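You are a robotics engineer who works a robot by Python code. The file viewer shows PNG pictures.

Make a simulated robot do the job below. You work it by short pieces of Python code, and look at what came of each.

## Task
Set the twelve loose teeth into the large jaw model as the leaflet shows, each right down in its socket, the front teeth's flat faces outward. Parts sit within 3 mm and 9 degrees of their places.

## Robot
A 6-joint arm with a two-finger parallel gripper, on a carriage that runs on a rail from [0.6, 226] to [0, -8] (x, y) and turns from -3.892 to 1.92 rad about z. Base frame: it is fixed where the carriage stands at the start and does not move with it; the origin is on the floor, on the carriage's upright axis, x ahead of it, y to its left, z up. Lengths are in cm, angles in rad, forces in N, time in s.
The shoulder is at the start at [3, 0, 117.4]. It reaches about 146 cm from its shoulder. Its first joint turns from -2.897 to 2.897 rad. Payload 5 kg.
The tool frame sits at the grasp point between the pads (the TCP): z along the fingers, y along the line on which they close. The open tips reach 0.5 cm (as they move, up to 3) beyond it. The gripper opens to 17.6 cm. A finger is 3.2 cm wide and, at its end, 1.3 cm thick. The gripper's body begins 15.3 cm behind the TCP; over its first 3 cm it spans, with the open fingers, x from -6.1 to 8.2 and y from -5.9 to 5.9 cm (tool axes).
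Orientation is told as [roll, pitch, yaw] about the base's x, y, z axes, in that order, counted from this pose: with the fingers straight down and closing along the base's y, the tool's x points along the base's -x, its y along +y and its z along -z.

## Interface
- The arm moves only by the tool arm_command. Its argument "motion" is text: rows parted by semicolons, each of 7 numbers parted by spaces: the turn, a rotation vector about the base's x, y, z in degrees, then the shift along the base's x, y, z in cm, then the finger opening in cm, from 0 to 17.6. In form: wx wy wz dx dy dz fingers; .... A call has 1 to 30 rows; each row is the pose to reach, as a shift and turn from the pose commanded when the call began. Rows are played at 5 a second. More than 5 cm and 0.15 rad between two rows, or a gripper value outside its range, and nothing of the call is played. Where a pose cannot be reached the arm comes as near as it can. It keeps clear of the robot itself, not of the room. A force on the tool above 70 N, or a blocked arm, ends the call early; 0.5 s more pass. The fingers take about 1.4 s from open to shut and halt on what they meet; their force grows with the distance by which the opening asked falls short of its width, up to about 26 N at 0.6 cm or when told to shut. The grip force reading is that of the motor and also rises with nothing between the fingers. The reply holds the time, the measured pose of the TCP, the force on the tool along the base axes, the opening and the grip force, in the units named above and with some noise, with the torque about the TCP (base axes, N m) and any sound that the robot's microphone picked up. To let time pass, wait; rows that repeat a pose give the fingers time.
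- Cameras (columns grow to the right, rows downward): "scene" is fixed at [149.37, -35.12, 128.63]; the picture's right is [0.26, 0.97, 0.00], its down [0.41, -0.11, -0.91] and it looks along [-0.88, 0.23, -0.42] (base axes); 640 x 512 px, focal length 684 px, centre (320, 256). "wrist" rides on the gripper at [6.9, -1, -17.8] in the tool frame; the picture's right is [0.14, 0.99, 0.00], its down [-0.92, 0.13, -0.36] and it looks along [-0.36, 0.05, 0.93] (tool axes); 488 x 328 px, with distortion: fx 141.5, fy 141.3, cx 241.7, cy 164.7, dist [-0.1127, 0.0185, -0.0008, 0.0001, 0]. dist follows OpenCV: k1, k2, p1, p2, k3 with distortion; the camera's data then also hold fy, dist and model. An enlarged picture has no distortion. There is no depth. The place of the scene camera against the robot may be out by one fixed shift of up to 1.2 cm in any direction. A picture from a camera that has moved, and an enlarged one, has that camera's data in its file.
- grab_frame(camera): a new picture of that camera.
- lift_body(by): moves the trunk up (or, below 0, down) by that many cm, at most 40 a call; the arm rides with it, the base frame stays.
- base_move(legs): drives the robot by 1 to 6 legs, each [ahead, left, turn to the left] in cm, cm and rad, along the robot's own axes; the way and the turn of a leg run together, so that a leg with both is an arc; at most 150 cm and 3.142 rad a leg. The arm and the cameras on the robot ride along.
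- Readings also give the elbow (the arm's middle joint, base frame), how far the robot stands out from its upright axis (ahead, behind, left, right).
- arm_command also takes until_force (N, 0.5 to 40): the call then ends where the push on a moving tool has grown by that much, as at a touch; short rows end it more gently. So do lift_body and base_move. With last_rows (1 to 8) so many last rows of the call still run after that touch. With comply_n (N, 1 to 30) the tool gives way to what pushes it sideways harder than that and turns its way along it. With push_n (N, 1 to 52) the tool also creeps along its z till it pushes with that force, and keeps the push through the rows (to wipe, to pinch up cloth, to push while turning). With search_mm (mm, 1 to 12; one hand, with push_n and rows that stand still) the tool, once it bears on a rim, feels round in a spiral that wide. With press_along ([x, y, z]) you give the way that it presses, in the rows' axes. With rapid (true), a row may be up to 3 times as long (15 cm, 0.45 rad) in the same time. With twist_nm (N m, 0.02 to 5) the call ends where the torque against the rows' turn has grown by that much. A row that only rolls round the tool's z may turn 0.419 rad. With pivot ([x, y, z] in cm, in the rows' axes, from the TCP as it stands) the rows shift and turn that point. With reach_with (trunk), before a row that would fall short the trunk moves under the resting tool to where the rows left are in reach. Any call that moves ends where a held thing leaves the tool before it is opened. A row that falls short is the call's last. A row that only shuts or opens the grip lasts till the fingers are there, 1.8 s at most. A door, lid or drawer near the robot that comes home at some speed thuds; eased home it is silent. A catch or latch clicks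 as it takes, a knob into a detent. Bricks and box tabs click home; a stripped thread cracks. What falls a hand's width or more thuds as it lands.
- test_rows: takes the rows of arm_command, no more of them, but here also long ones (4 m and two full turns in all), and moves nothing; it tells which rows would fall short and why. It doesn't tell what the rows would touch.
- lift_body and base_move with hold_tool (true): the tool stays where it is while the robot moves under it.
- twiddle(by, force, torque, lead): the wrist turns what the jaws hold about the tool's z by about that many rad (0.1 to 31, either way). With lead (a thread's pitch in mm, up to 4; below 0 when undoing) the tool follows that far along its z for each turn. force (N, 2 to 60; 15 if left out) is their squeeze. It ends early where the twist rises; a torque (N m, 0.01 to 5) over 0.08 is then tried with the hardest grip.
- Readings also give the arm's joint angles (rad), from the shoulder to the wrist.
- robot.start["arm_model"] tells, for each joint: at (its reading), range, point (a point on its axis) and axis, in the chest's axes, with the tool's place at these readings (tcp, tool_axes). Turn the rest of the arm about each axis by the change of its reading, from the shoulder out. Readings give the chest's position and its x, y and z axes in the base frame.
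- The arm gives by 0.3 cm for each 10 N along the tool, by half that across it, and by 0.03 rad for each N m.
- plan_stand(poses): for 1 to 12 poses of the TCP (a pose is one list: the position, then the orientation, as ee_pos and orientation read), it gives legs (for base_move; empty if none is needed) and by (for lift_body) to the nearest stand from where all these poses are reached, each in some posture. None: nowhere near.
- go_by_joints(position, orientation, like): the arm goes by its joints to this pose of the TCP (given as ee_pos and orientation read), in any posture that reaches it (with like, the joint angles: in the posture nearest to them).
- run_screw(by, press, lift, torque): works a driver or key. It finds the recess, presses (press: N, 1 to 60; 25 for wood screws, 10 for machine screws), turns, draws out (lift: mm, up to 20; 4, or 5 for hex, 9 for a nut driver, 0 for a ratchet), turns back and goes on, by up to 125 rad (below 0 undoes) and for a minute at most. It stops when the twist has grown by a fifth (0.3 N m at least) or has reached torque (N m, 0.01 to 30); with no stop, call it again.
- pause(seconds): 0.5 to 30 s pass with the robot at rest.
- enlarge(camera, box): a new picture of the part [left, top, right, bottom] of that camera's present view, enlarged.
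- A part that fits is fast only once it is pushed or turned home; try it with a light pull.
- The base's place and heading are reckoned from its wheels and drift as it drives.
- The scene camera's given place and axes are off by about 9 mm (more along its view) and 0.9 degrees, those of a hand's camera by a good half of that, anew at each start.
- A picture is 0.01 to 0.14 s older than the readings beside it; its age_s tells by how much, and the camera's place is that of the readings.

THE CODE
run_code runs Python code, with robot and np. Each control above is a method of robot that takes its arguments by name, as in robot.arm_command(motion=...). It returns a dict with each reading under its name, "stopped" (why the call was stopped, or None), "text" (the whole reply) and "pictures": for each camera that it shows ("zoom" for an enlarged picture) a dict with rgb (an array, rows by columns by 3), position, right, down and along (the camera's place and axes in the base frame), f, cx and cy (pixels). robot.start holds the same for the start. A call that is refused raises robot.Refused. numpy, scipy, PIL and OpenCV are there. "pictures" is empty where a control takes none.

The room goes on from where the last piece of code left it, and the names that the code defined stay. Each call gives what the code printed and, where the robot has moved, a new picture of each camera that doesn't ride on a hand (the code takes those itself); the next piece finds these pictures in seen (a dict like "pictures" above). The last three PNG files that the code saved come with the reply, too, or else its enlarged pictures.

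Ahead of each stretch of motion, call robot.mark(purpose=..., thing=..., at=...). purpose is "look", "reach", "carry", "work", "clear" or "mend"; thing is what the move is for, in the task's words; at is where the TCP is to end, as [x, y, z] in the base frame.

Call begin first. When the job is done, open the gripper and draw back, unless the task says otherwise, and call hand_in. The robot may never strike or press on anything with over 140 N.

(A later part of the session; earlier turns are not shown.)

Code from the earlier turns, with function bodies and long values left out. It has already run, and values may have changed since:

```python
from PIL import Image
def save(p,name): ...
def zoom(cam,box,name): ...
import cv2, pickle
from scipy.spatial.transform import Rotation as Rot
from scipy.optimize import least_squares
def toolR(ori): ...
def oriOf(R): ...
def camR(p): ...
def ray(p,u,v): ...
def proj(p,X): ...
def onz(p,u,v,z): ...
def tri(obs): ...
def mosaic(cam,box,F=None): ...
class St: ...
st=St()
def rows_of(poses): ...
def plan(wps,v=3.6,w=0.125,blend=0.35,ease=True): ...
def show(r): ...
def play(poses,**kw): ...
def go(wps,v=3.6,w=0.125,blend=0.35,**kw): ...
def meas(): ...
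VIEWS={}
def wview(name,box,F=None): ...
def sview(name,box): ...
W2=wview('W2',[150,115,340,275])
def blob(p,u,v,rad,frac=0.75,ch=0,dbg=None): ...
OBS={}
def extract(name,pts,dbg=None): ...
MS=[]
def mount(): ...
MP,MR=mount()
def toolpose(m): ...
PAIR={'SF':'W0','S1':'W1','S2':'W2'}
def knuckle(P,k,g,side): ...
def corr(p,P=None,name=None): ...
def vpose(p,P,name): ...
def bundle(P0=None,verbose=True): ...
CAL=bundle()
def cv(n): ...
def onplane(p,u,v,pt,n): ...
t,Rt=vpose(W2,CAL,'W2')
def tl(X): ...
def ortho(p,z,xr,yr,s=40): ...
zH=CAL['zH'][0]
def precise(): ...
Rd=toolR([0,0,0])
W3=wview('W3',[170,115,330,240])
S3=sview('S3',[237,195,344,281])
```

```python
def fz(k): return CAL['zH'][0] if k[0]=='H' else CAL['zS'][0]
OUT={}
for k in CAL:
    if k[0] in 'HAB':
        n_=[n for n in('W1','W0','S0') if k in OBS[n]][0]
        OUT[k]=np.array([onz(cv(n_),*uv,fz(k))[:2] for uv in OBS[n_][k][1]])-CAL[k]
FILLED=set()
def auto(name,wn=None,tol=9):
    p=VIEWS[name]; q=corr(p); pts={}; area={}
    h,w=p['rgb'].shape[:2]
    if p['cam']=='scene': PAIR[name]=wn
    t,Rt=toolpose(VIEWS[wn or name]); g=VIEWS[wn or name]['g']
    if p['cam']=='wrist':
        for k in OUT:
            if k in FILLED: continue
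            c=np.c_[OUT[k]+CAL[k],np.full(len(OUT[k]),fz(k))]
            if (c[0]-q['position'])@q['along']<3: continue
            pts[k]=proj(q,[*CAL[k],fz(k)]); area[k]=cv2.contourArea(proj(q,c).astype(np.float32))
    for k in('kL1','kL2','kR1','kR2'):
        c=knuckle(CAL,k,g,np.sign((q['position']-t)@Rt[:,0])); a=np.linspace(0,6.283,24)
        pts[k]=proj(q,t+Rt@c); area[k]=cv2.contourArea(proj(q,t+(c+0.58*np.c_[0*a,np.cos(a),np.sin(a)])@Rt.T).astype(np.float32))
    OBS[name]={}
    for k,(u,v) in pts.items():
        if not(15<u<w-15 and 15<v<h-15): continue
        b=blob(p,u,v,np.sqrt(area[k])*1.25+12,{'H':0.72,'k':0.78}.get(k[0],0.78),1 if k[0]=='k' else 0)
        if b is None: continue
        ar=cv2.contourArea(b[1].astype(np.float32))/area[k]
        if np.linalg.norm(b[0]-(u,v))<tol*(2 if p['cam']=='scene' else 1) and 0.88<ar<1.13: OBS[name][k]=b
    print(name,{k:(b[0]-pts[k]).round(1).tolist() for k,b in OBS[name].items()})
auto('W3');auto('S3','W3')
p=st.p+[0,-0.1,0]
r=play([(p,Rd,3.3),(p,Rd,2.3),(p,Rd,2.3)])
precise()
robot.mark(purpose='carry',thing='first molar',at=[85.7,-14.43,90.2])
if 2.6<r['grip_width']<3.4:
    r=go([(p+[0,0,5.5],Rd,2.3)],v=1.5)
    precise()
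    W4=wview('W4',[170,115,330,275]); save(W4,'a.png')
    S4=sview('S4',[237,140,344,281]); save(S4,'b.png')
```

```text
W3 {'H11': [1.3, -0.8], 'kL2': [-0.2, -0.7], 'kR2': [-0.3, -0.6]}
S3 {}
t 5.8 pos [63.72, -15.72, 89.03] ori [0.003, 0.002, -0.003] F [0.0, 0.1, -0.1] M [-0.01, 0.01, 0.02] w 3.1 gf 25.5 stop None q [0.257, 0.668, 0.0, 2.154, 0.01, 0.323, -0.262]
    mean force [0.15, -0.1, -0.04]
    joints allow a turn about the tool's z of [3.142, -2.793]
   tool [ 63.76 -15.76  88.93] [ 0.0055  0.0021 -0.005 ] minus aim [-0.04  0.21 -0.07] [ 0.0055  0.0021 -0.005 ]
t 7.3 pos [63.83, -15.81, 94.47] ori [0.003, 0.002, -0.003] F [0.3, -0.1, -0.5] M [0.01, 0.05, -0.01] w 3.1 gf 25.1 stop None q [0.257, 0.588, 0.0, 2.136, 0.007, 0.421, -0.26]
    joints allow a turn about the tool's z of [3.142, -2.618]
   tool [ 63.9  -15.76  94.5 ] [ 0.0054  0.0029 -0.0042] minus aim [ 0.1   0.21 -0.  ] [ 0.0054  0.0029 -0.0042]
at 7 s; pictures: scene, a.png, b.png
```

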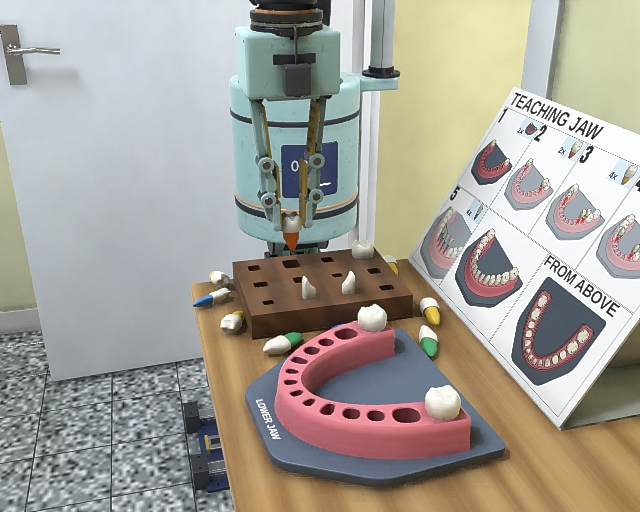

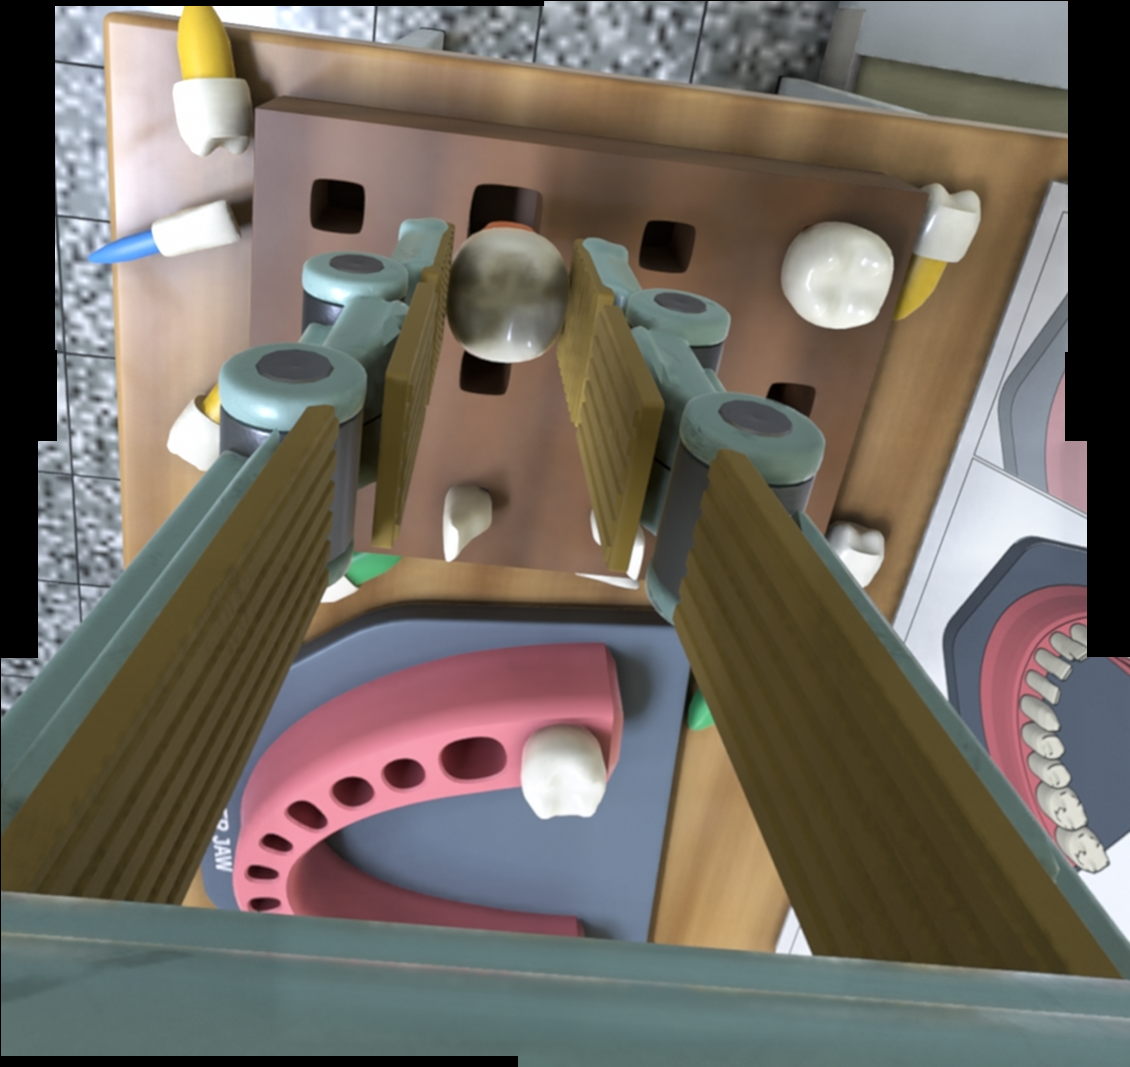

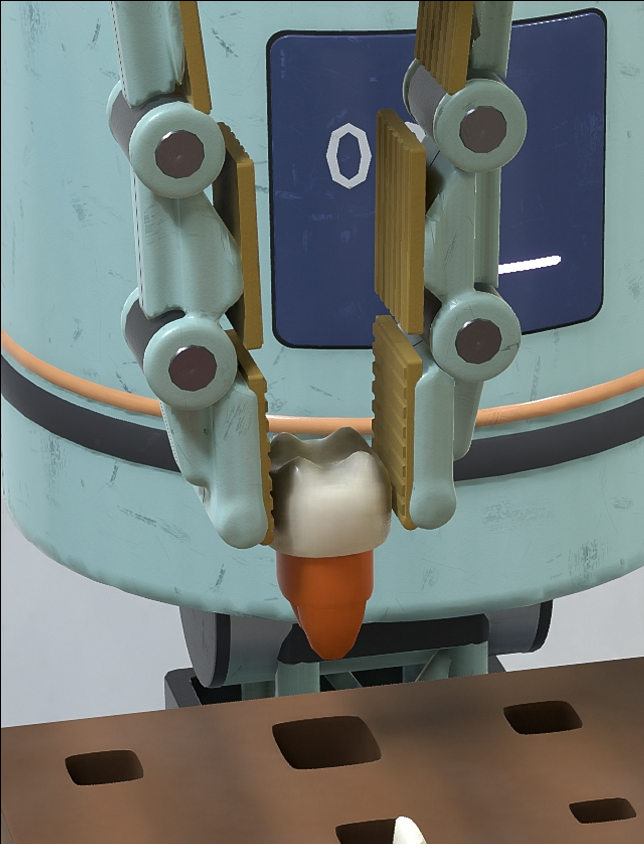

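```python
auto('W4');auto('S4','W4')
for n_ in('S2',):
    for k,b in OBS[n_].items(): print(k,np.sqrt(cv2.contourArea(b[1].astype(np.float32))/np.pi)/4096*np.linalg.norm(cv('S2')['position']-[65,-16,98]))
ANG={}
for i,a in zip(range(1,7),[10.8,30.5,46.7,58.9,67.2,74.8]): ANG['A%d'%i]=94.4-a; ANG['B%d'%i]=94.4+a
def Ry(deg): return toolR([0,0,np.radians(deg)])
st.p=st.p+[0.03,0.1,0]
RA6=Ry(ANG['A6']-90)
r=go([([67,-15.7,96.5],Ry(-8),2.3),([82.5,-14.9,96.5],Ry(-64),2.3),([*CAL['A6'],94.0],RA6,2.3,2.5)])
precise()
W5=wview('W5',[110,110,400,270]); save(W5,'a.png')
S5=sview('S5',[290,215,400,360]); save(S5,'b.png')
auto('W5');auto('S5','W5')
```

```text
W4 {'H00': [3.2, 0.3], 'H02': [2.5, -0.0], 'A6': [2.4, -0.5], 'A5': [2.3, -0.6], 'A4': [2.5, -0.7], 'A3': [2.3, -0.8], 'A2': [2.1, -0.8], 'A1': [2.1, -0.9], 'kL2': [2.6, -0.6], 'kR2': [-2.9, -1.0]}
S4 {}
kL1 0.5415693356990906
kL2 0.5229667998103407
kR1 0.5237453722226852
kR2 0.5081076448476632
t 10.1 pos [85.44, -14.29, 93.88] ori [-0.006, 0.0, -1.226] F [-0.1, 0.7, 0.4] M [0.0, -0.05, 0.02] w 3.1 gf 24.8 stop None q [0.169, 0.796, 0.0, 1.627, -0.003, 0.724, 1.059]
    joints allow a turn about the tool's z of [1.92, -4.014]
   tool [ 85.56 -14.23  93.91] [-0.0078 -0.0018 -1.2256] minus aim [-0.15  0.2  -0.09] [-0.0043  0.0067  0.0031]
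W5 {'H00': [-0.8, -0.6], 'H10': [-0.9, -0.8], 'H20': [-1.3, -1.0], 'A4': [-1.0, -0.7], 'A3': [-1.1, -0.4], 'A2': [-1.1, -0.3], 'B5': [-0.3, -1.7], 'B6': [-0.6, -2.7], 'H11': [-0.7, -1.0], 'kL2': [2.5, -0.7], 'kR2': [-2.5, -1.5]}
S5 {}
at 10 s; pictures: scene, b.png
```

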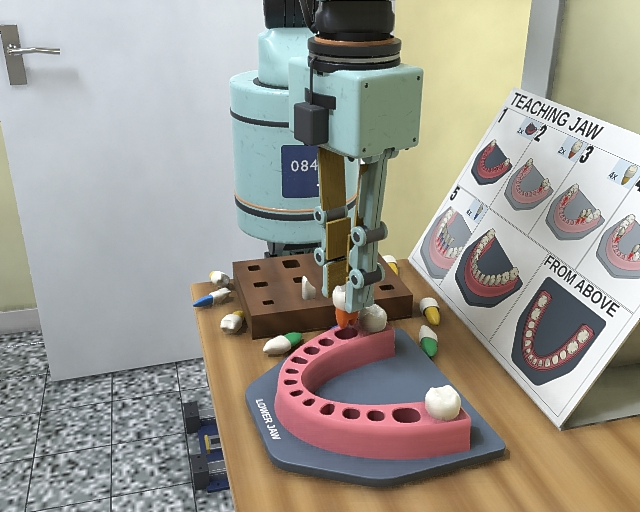

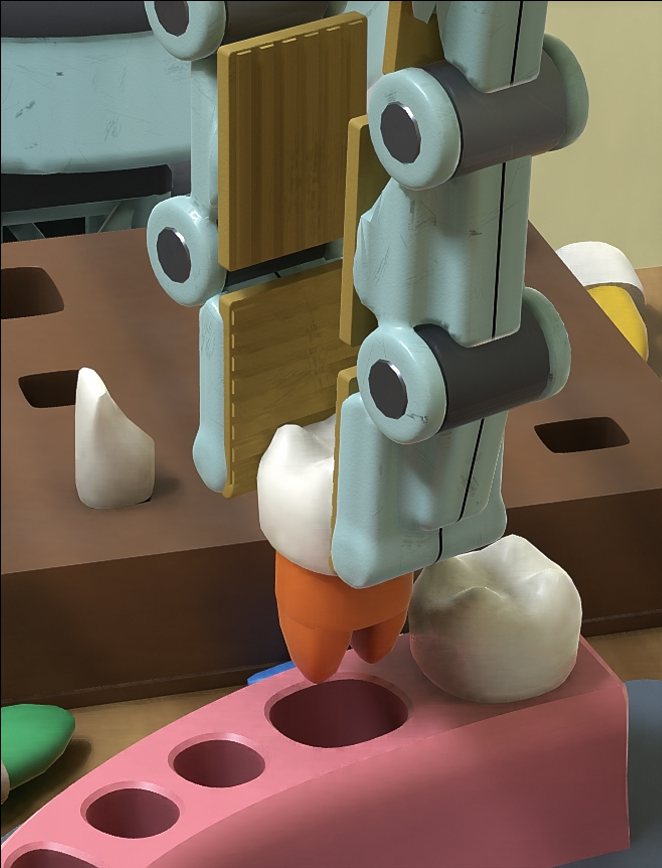

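View /workdir/runs/start0/a.png

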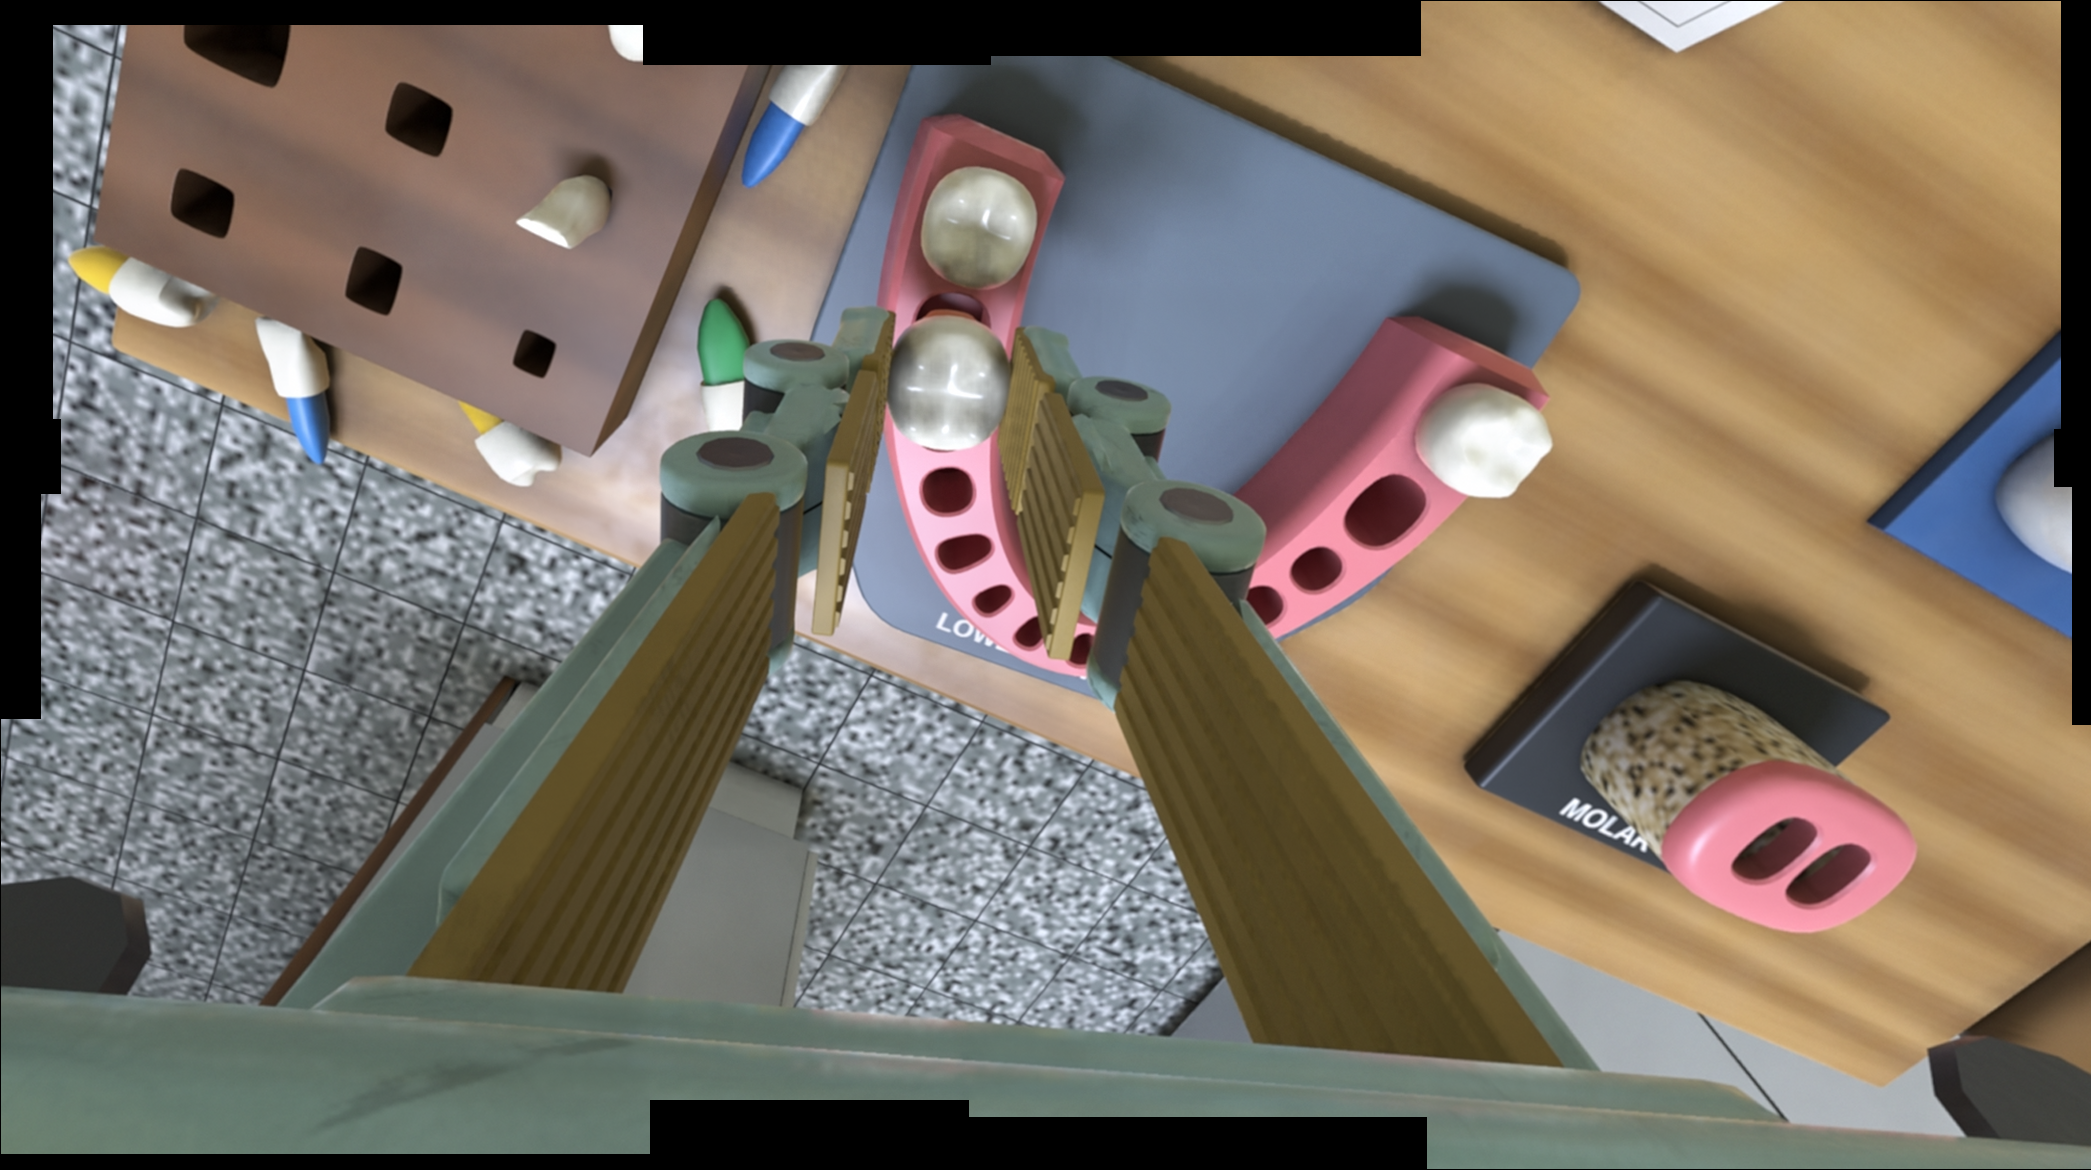

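```python
def auto(name,wn=None,tol=9,verbose=True):
    p=VIEWS[name]; q=corr(p); pts={}; area={}
    h,w=p['rgb'].shape[:2]
    if p['cam']=='scene': PAIR[name]=wn
    t,Rt=toolpose(VIEWS[wn or name]); g=VIEWS[wn or name]['g']
    if p['cam']=='wrist':
        for k in OUT:
            if k in FILLED: continue
            c=np.c_[OUT[k]+CAL[k],np.full(len(OUT[k]),fz(k))]
            if (c[0]-q['position'])@q['along']<3: continue
            pts[k]=proj(q,[*CAL[k],fz(k)]); area[k]=cv2.contourArea(proj(q,c).astype(np.float32))
    for k in('kL1','kL2','kR1','kR2'):
        c=knuckle(CAL,k,g,np.sign((q['position']-t)@Rt[:,0])); a=np.linspace(0,6.283,24)
        pts[k]=proj(q,t+Rt@c); area[k]=cv2.contourArea(proj(q,t+(c+0.55*np.c_[0*a,np.cos(a),np.sin(a)])@Rt.T).astype(np.float32))
    OBS[name]={}
    for k,(u,v) in pts.items():
        if not(15<u<w-15 and 15<v<h-15) or area[k]<60: continue
        b=blob(p,u,v,np.sqrt(area[k])*1.25+12,{'H':0.72,'k':0.78}.get(k[0],0.78),1 if k[0]=='k' else 0)
        if b is None: continue
        ar=cv2.contourArea(b[1].astype(np.float32))/area[k]
        if np.linalg.norm(b[0]-(u,v))<tol*(2 if p['cam']=='scene' else 1) and (0.9<ar<1.13 or k[0]=='k' and 0.8<ar<1.15): OBS[name][k]=b
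    if verbose: print(name,{k:(b[0]-pts[k]).round(1).tolist() for k,b in OBS[name].items()})
MP,MR=mount()
for n_ in('W4','W5'): VIEWS[n_]['g']=3.0
for i in '345': auto('W'+i);auto('S'+i,'W'+i)
CAL=bundle(CAL)
t,Rt=vpose(W5,CAL,'W5'); print(t,oriOf(Rt))
print([tl(onplane(cv('S5'),*uv,t,Rt[:,1])) for uv in[(319,680),(373,660)]])
t,Rt=vpose(W4,CAL,'W4'); print(t,oriOf(Rt))
print([tl(onplane(cv('S4'),*uv,t+Rt@[x,0,0],Rt[:,0])) for x,uv in[(-0.65,(331,657)),(0,(277,575)),(0,(374,575))]])
```

```text
W3 {'H11': [1.2, -0.8], 'kL1': [1.5, 0.4], 'kL2': [0.9, 0.2], 'kR1': [1.2, 0.3], 'kR2': [0.9, 0.6]}
S3 {'kL1': [0.3, 0.5], 'kL2': [0.2, 0.5], 'kR1': [1.1, 0.5], 'kR2': [0.9, 0.4]}
W4 {'H00': [3.2, 0.3], 'H02': [2.5, -0.0], 'A6': [2.4, -0.5], 'A5': [2.3, -0.6], 'A4': [2.5, -0.7], 'A3': [2.2, -0.8], 'A2': [2.1, -0.8], 'A1': [2.1, -0.9], 'kL1': [1.6, -0.2], 'kL2': [1.2, -0.1], 'kR1': [0.3, -0.3], 'kR2': [0.6, 0.3]}
S4 {'kL1': [-3.3, 0.7], 'kL2': [-3.2, 0.8], 'kR1': [-2.6, 0.7], 'kR2': [-2.5, 0.8]}
W5 {'H00': [-0.8, -0.6], 'H10': [-0.9, -0.8], 'H20': [-1.3, -1.0], 'A4': [-1.0, -0.7], 'A3': [-1.1, -0.4], 'A2': [-1.1, -0.3], 'B5': [-0.3, -1.7], 'B6': [-0.6, -2.7], 'H11': [-0.8, -1.0], 'kL1': [1.6, -1.3], 'kL2': [1.1, -0.2], 'kR1': [0.4, -1.0], 'kR2': [0.9, -0.2]}
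S5 {'kL2': [-4.2, 5.3], 'kR1': [-5.4, 6.4], 'kR2': [-4.6, 6.2]}
S0 rms 0.18 {}
W0 rms 0.14 {}
W1 rms 0.27 {}
W2 rms 0.29 {}
SF rms 0.57 {}
S1 rms 0.66 {}
S2 rms 0.76 {}
W3 rms 0.15 {}
S3 rms 0.3 {}
W4 rms 0.16 {}
S4 rms 0.45 {}
W5 rms 0.35 {}
S5 rms 0.34 {}
sp [1.0461, -0.1801, 0.0365] [0.154, 0.101, 0.363]
sr [0.0025, -0.0044, -0.0072] [0.001, 0.001, 0.001]
wp [0.2957, -0.2091, -0.0919] [0.036, 0.025, 0.347]
wr [-0.0077, 0.0039, 0.0101] [0.001, 0.001, 0.001]
fs [0.0005, 0.0007] [0.002, 0.001]
kx [1.745, 1.738] [0.018, 0.016]
ky [1.921, 1.802] [0.012, 0.011]
kz [-6.554, -1.551] [0.348, 0.348]
L [8.996, 2.587] [0.28, 0.098]
ko [0.0, 0.01, -0.0] [0.018, 0.019, 0.02]
zH [85.526] [0.348]
zS [86.564] [0.349]
sb [-0.5084] [1.337]
H00 [63.746, -21.23] [0.025, 0.023]
H02 [63.768, -10.429] [0.028, 0.029]
H10 [68.938, -21.238] [0.024, 0.022]
H12 [68.96, -10.436] [0.035, 0.03]
H20 [74.135, -21.248] [0.023, 0.022]
H23 [74.17, -5.032] [0.038, 0.034]
A6 [85.657, -14.361] [0.03, 0.026]
A5 [86.802, -17.086] [0.03, 0.025]
A4 [88.029, -19.104] [0.028, 0.025]
A3 [89.558, -20.904] [0.028, 0.026]
A2 [91.345, -22.126] [0.03, 0.027]
A1 [93.223, -22.7] [0.033, 0.028]
B1 [95.181, -22.548] [0.035, 0.03]
B2 [96.947, -21.682] [0.037, 0.032]
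B3 [98.523, -20.194] [0.038, 0.033]
B4 [99.751, -18.186] [0.04, 0.033]
B5 [100.648, -16.003] [0.04, 0.034]
B6 [101.357, -13.116] [0.042, 0.035]
H13 [68.974, -5.018] [0.049, 0.038]
vW0 [0.012, -0.015, 0.007, 0.0, -0.001, 0.0, -0.001] 
H11 [68.957, -15.844] [0.023, 0.023]
vW1 [-0.008, 0.046, -0.07, 0.0, 0.001, 0.001, 0.007] 
vW2 [-0.012, 0.013, 0.041, 0.0, 0.0, -0.001, -0.011] 
vW3 [0.005, 0.008, 0.002, -0.0, -0.0, 0.0, 0.005] 
vW4 [-0.004, -0.052, 0.016, -0.0, -0.0, -0.0, 0.001] 
vW5 [0.007, -0.004, -0.02, 0.0, -0.0, -0.0, 0.001] 
[ 85.53551662 -14.22532969  93.87585251] [-8.36439534e-03 -1.20729951e-03 -1.22536384e+00]
[array([-0.53, -0.  ,  6.49]), array([ 0.78, -0.  ,  6.49])]
[ 63.87576437 -15.83296916  94.50112348] [ 0.0044931   0.00285198 -0.00359168]
[array([-0.65, -0.03,  6.39]), array([ 0.  , -1.14,  4.42]), array([-0.  ,  1.2 ,  4.69])]
at 10 s; pictures: none, as the robot has not moved
```

```python
W5b=wview('W5b',[110,20,290,130]); save(W5b,'a.png')
def shift_to(t,Rt,loc,target):
    "aim position that brings tool point loc to world target"
    return st.p+np.asarray(target)-(t+Rt@loc)
t,Rt=vpose(W5,CAL,'W5')
loc=np.array([0.09,0.01,3.42])
p=shift_to(t,Rt,loc,[*CAL['A6'],86.64]); print(p-st.p)
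r=go([(p+[0,0,2.8],RA6,2.3),(p+[0,0,1.4],RA6,2.3)],v=1.0,until_force=6)
t,Rt=precise(); print(t+Rt@loc,CAL['A6'])
S6=sview('S6',[295,275,402,361]); save(S6,'b.png')
```

```text
[ 0.16829007 -0.21062127 -3.81578234]
t 11.5 pos [85.69, -14.54, 91.58] ori [0.0, -0.001, -1.226] F [-1.7, 2.6, -0.5] M [0.1, 0.1, -0.05] w 3.1 gf 25.0 stop None q [0.173, 0.822, 0.0, 1.632, 0.0, 0.688, 1.052]
    joints allow a turn about the tool's z of [1.92, -4.014]
   tool [ 85.71 -14.51  91.53] [-1.3000e-03 -7.0000e-04 -1.2257e+00] minus aim [-0.17  0.13 -0.06] [-0.0011  0.001   0.003 ]
[ 85.68638194 -14.42368216  88.10651508] [ 85.65722328 -14.36145256]
at 12 s; pictures: scene, a.png, b.png
```

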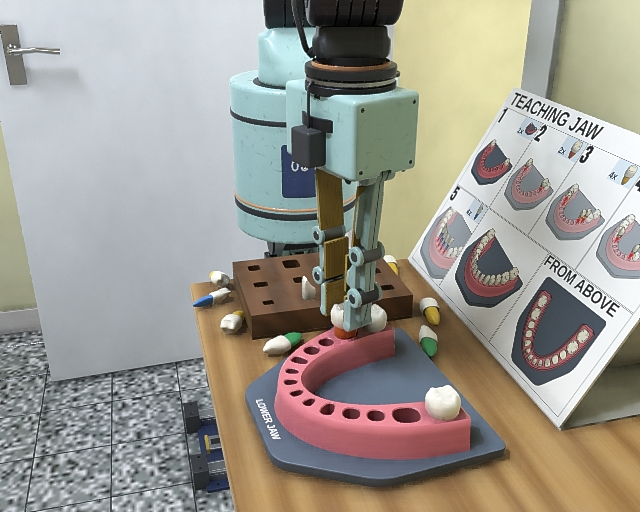

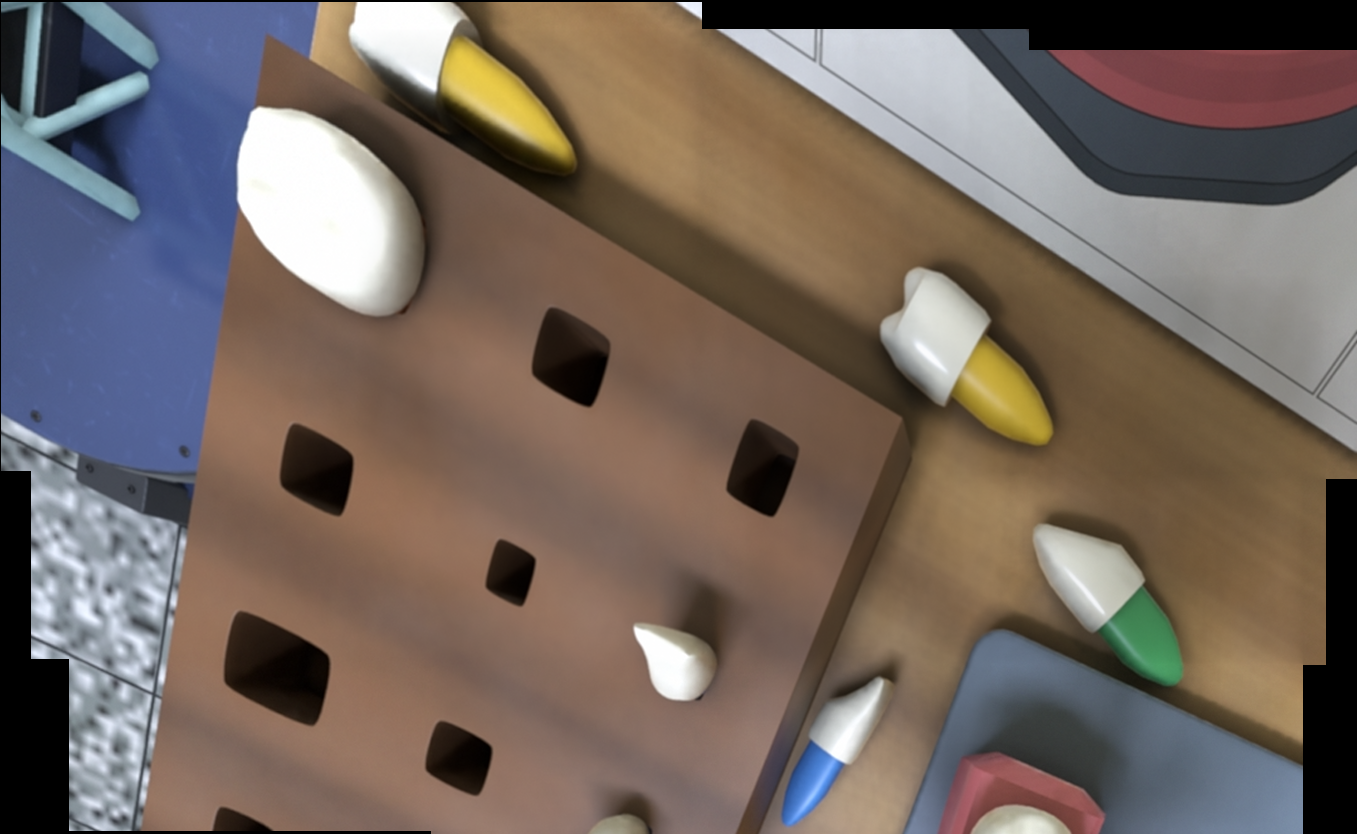

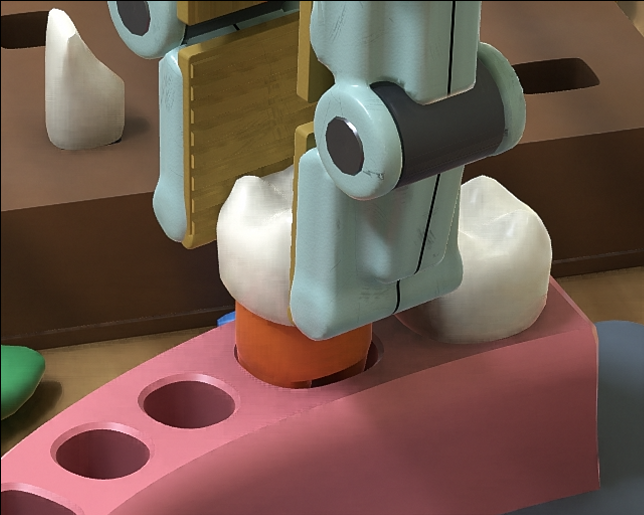

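```python
p=p+[-0.05,0.11,0]
r=go([(p+[0,0,1.1],RA6,2.3),(p+[0,0,-0.3],RA6,2.3)],v=0.35,until_force=12)
t,Rt=precise(); print(t+Rt@loc,CAL['A6']); print(r['text'])
S6=sview('S6',[295,275,402,361]); save(S6,'b.png')
```

```text
(aim resynced)
t 13.4 pos [85.74, -14.36, 90.12] ori [-0.004, 0.002, -1.224] F [-2.9, 1.3, 0.5] M [0.05, 0.1, -0.04] w 3.1 gf 24.8 stop stopped in row 6: the force on the tool changed by as much as was asked; the commanded pose now lies on the row's line, as far along as the tool got q [0.171, 0.84, 0.0, 1.632, -0.002, 0.674, 1.056]
    joints allow a turn about the tool's z of [1.92, -4.014]
    stopped in row 6 the force on the tool changed by as much as was asked; the commanded pose now lies on the row's line, as far along as the tool got
   tool [ 85.77 -14.36  89.97] [-4.4000e-03  6.0000e-04 -1.2257e+00] minus aim [ 0.03  0.   -0.15] [-0.0015 -0.0001 -0.0017]
[ 85.73529257 -14.27049882  86.5451859 ] [ 85.65722328 -14.36145256]
time_s: 13.4
ee_pos: [85.74, -14.36, 90.12]
orientation: [-0.004, 0.002, -1.224]
ft_force: [-2.9, 1.3, 0.5]
ft_torque: [0.05, 0.1, -0.04]
grip_width: 3.1
gripper_force: 24.8
joint angles: [0.171, 0.84, 0.0, 1.632, -0.002, 0.674, 1.056]
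elbow: [53.41, -8.84, 157.48]
joints allow a turn about the tool's z of: [1.92, -4.014]
trunk travel left (down, up): [-14.1, 20.9]
robot x, y, heading: [-0.35, 0.31, 0.002]
stands out: [92.7, 24.7, 249.1, 31.0]
chest position: [-0.08, -0.04, 117.41]
chest axes: [[1.0, -0.0001, 0.0002], [0.0001, 1.0, 0.0], [-0.0002, 0.0, 1.0]]
stopped in row 6: the force on the tool changed by as much as was asked; the commanded pose now lies on the row's line, as far along as the tool got
at 13 s; pictures: scene, b.png
```

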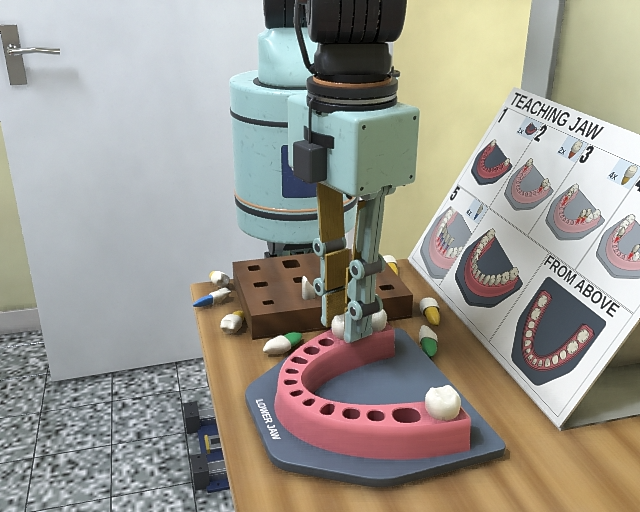

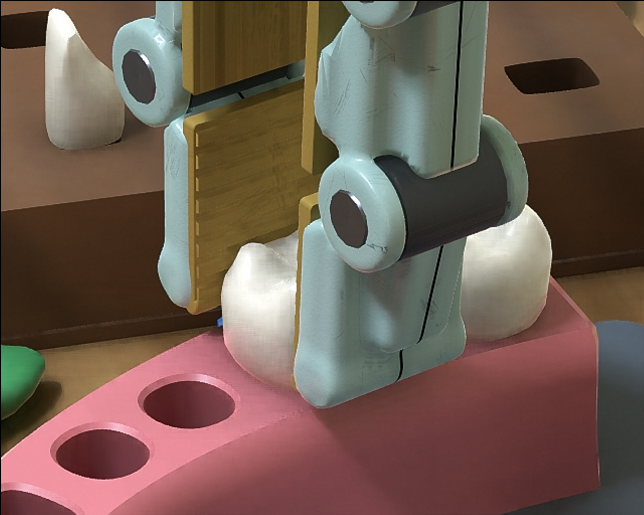

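```python
robot.mark(purpose='work',thing='first molar',at=[85.7,-14.4,89.9])
r=play([(st.p+[-0.06,0.02,0],st.R,2.3)]*3,push_n=20)
print(r['text'])
t,Rt=precise(); print(t+Rt@loc,CAL['A6'])
S7=sview('S7',[295,275,402,361]); Image.fromarray(np.hstack([S6['rgb'],S7['rgb']])).save('b.png')
```

```text
(aim resynced)
t 14.2 pos [85.73, -14.37, 90.11] ori [0.0, -0.001, -1.226] F [-5.5, 2.4, 20.0] M [0.22, 0.09, -0.02] w 3.1 gf 25.7 stop None q [0.173, 0.84, 0.0, 1.634, 0.002, 0.668, 1.052]
    mean force [-5.76, 2.48, 16.55]
    joints allow a turn about the tool's z of [1.92, -4.014]
time_s: 14.2
ee_pos: [85.73, -14.37, 90.11]
orientation: [0.0, -0.001, -1.226]
ft_force: [-5.5, 2.4, 20.0]
mean force: [-5.76, 2.48, 16.55]
ft_torque: [0.22, 0.09, -0.02]
grip_width: 3.1
gripper_force: 25.7
joint angles: [0.173, 0.84, 0.0, 1.634, 0.002, 0.668, 1.052]
elbow: [53.41, -8.84, 157.48]
joints allow a turn about the tool's z of: [1.92, -4.014]
trunk travel left (down, up): [-14.1, 20.9]
robot x, y, heading: [-0.35, 0.31, 0.002]
stands out: [92.6, 24.7, 249.1, 31.0]
chest position: [-0.06, 0.01, 117.48]
chest axes: [[1.0, 0.0001, 0.001], [-0.0001, 1.0, -0.0001], [-0.001, 0.0001, 1.0]]
   tool [ 85.77 -14.23  89.97] [ 0.0013  0.0027 -1.2249] minus aim [ 0.04  0.14 -0.14] [0.0039 0.     0.0011]
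[ 85.74977779 -14.13500473  86.54626794] [ 85.65722328 -14.36145256]
at 14 s; pictures: scene, b.png
```

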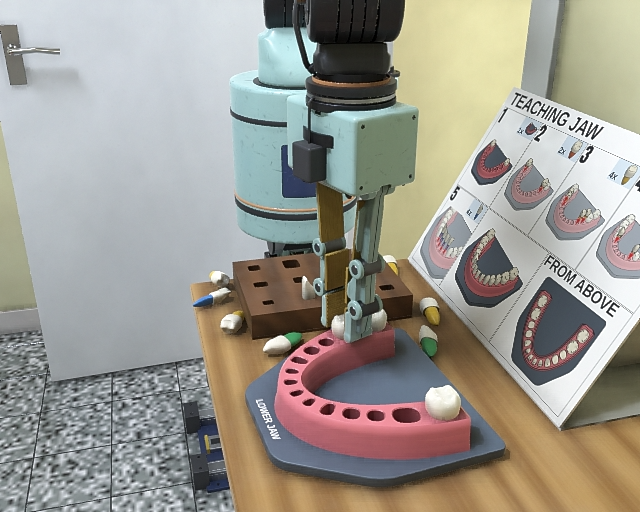

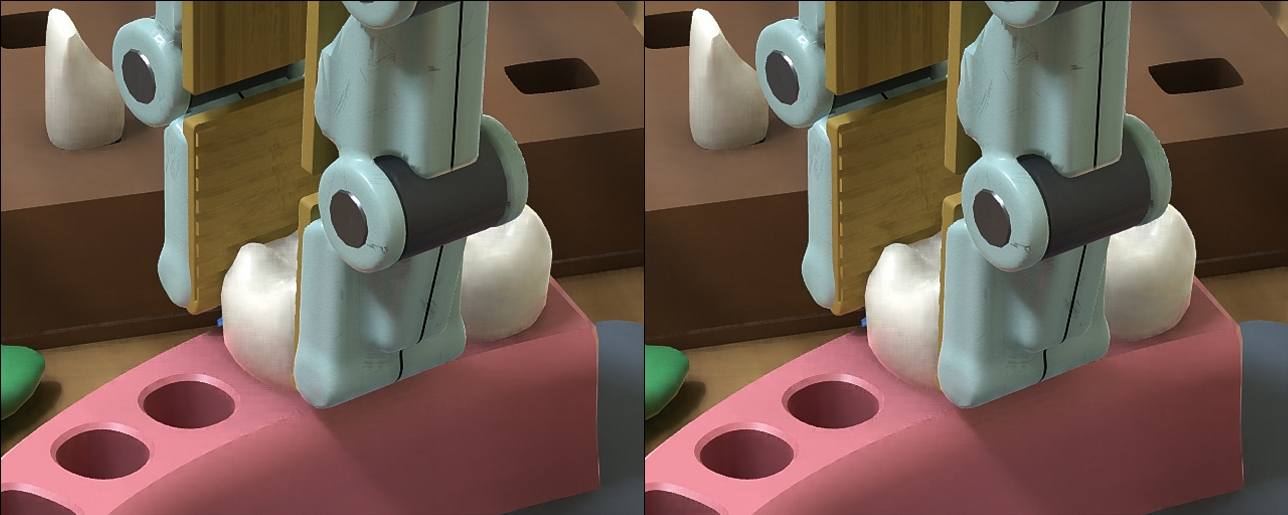

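```python
p0=st.p.copy();R_=st.R
r=robot.arm_command(motion='0 0 0 0 0 0.3 2.3; 0 0 0 0 0 0.6 2.3'); st.last=r; show(r)
st.p,st.R=meas()
S8=sview('S8',[295,275,402,361])
if r['ee_pos'][2]<90.25:
    r=robot.arm_command(motion='0 0 0 0 0 0.12 2.3; 0 0 0 0 0 0.24 2.3',until_force=3); st.last=r; show(r)
st.p,st.R=meas(); t,Rt=precise()
S9=sview('S9',[295,275,402,361]); Image.fromarray(np.hstack([S8['rgb'],S9['rgb']])).save('b.png')
```

```text
t 14.8 pos [85.72, -14.37, 90.11] ori [0.002, -0.001, -1.226] F [-1.6, 3.3, 6.7] M [0.14, -0.01, 0.0] w 3.1 gf 25.3 stop None q [0.173, 0.838, 0.0, 1.637, 0.002, 0.667, 1.051]
    joints allow a turn about the tool's z of [1.92, -4.014]
t 15.4 pos [85.72, -14.36, 90.12] ori [-0.002, -0.001, -1.226] F [-1.8, 1.4, -0.3] M [0.03, 0.02, -0.01] w 3.1 gf 25.1 stop None q [0.171, 0.838, 0.0, 1.635, -0.002, 0.67, 1.056]
    joints allow a turn about the tool's z of [1.92, -4.014]
   tool [ 85.78 -14.33  90.09] [-0.0022 -0.0013 -1.2271] minus aim [ 0.06  0.03 -0.03] [-0.0003  0.0001 -0.0011]
at 15 s; pictures: scene, b.png
```

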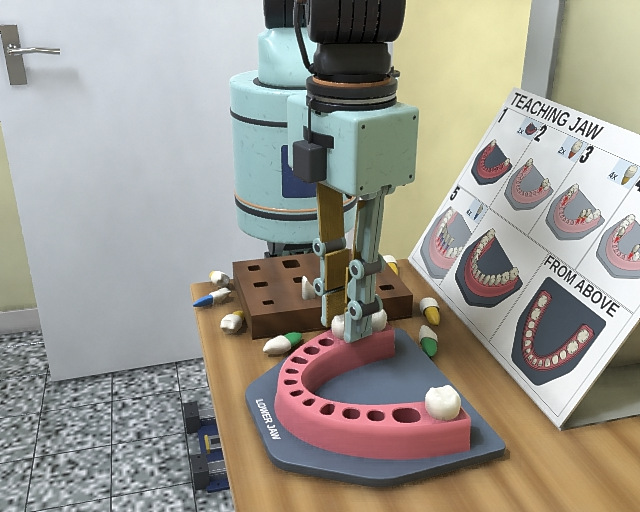

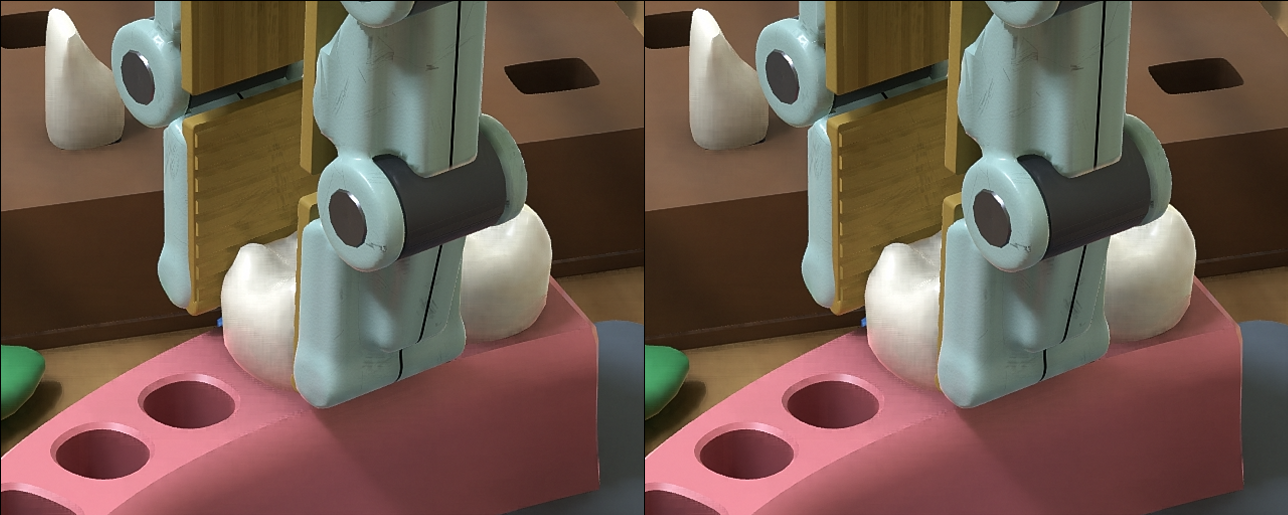

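```python
r=robot.arm_command(motion='0 0 0 0 0 0.13 2.3; 0 0 0 0 0 0.25 2.3',until_force=4); st.last=r; show(r)
st.p,st.R=meas(); t,Rt=precise()
S9=sview('S9',[295,275,402,361]); Image.fromarray(np.hstack([S8['rgb'][200:450,150:450],S9['rgb'][200:450,150:450]])).save('b.png')
```

```text
t 16.1 pos [85.72, -14.41, 90.35] ori [0.0, -0.003, -1.226] F [-0.9, -0.1, 0.1] M [0.04, 0.0, 0.0] w 3.1 gf 24.8 stop None q [0.171, 0.834, 0.0, 1.637, -0.003, 0.668, 1.056]
    joints allow a turn about the tool's z of [1.92, -4.014]
   tool [ 85.71 -14.32  90.38] [ 3.0000e-04 -1.9000e-03 -1.2248e+00] minus aim [-0.01  0.09  0.03] [0.0011 0.0001 0.0012]
at 16 s; pictures: scene, b.png
```

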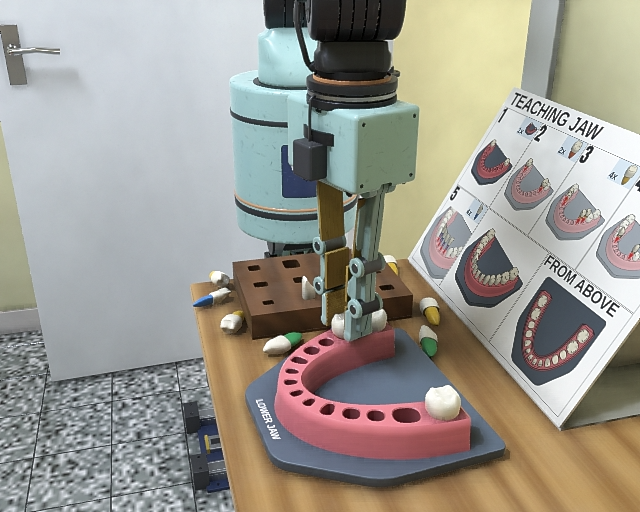

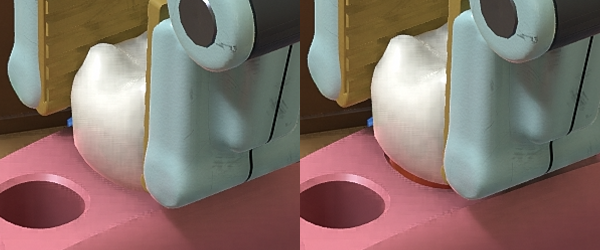

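```python
p=st.p.copy(); p[2]=90.0
r=play([(p,st.R,2.3)])
robot.mark(purpose='clear',thing='first molar',at=[85.7,-14.4,95])
R_=st.R
r=play([(p,R_,4.2),(p+[0,0,1.5],R_,4.3),(p+[0,0,4.2],R_,4.4)])
FILLED.add('A6')
robot.mark(purpose='reach',thing='second molar',at=[63.8,-5.03,89.0])
r=go([([82,-12.5,96],Ry(-60),4.4),([65,-5.3,95.5],Ry(-3),4.4),([63.78,-5.03,93],Rd,4.4,2.5)])
precise()
W6=wview('W6',[150,105,330,250]); auto('W6'); save(W6,'a.png')
S7=sview('S7',[295,275,402,361]); save(S7,'b.png')
```

```text
t 16.6 pos [85.7, -14.3, 90.25] ori [-0.004, 0.0, -1.225] F [-1.9, 1.0, 1.9] M [0.08, 0.08, 0.0] w 3.1 gf 24.7 stop None q [0.171, 0.838, 0.0, 1.634, -0.002, 0.674, 1.056]
    joints allow a turn about the tool's z of [1.92, -4.014]
t 18.2 pos [85.53, -14.42, 94.22] ori [0.001, -0.004, -1.225] F [-0.2, -0.9, -0.5] M [0.01, 0.01, -0.03] w 4.52 gf 0.0 stop None q [0.173, 0.791, 0.0, 1.63, -0.002, 0.717, 1.054]
    joints allow a turn about the tool's z of [1.92, -4.014]
t 21.2 pos [63.81, -5.07, 92.97] ori [-0.005, 0.0, -0.001] F [-0.9, 0.0, 0.2] M [0.0, 0.02, 0.0] w 4.52 gf 0.0 stop None q [0.082, 0.595, 0.0, 2.187, -0.009, 0.36, -0.072]
    joints allow a turn about the tool's z of [2.967, -2.967]
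   tool [63.78 -5.21 92.95] [-0.0038  0.     -0.0018] minus aim [-0.   -0.18 -0.05] [-0.0038  0.     -0.0018]
W6 {'H00': [-1.4, 1.5], 'H10': [-1.3, 1.8], 'H20': [-1.0, 1.7], 'H23': [-2.2, 1.3], 'H13': [-2.1, 1.2], 'kL1': [-0.2, 0.3], 'kL2': [0.6, -0.2], 'kR1': [-1.1, -0.2], 'kR2': [0.0, 0.2]}
at 21 s; pictures: scene, a.png, b.png
```

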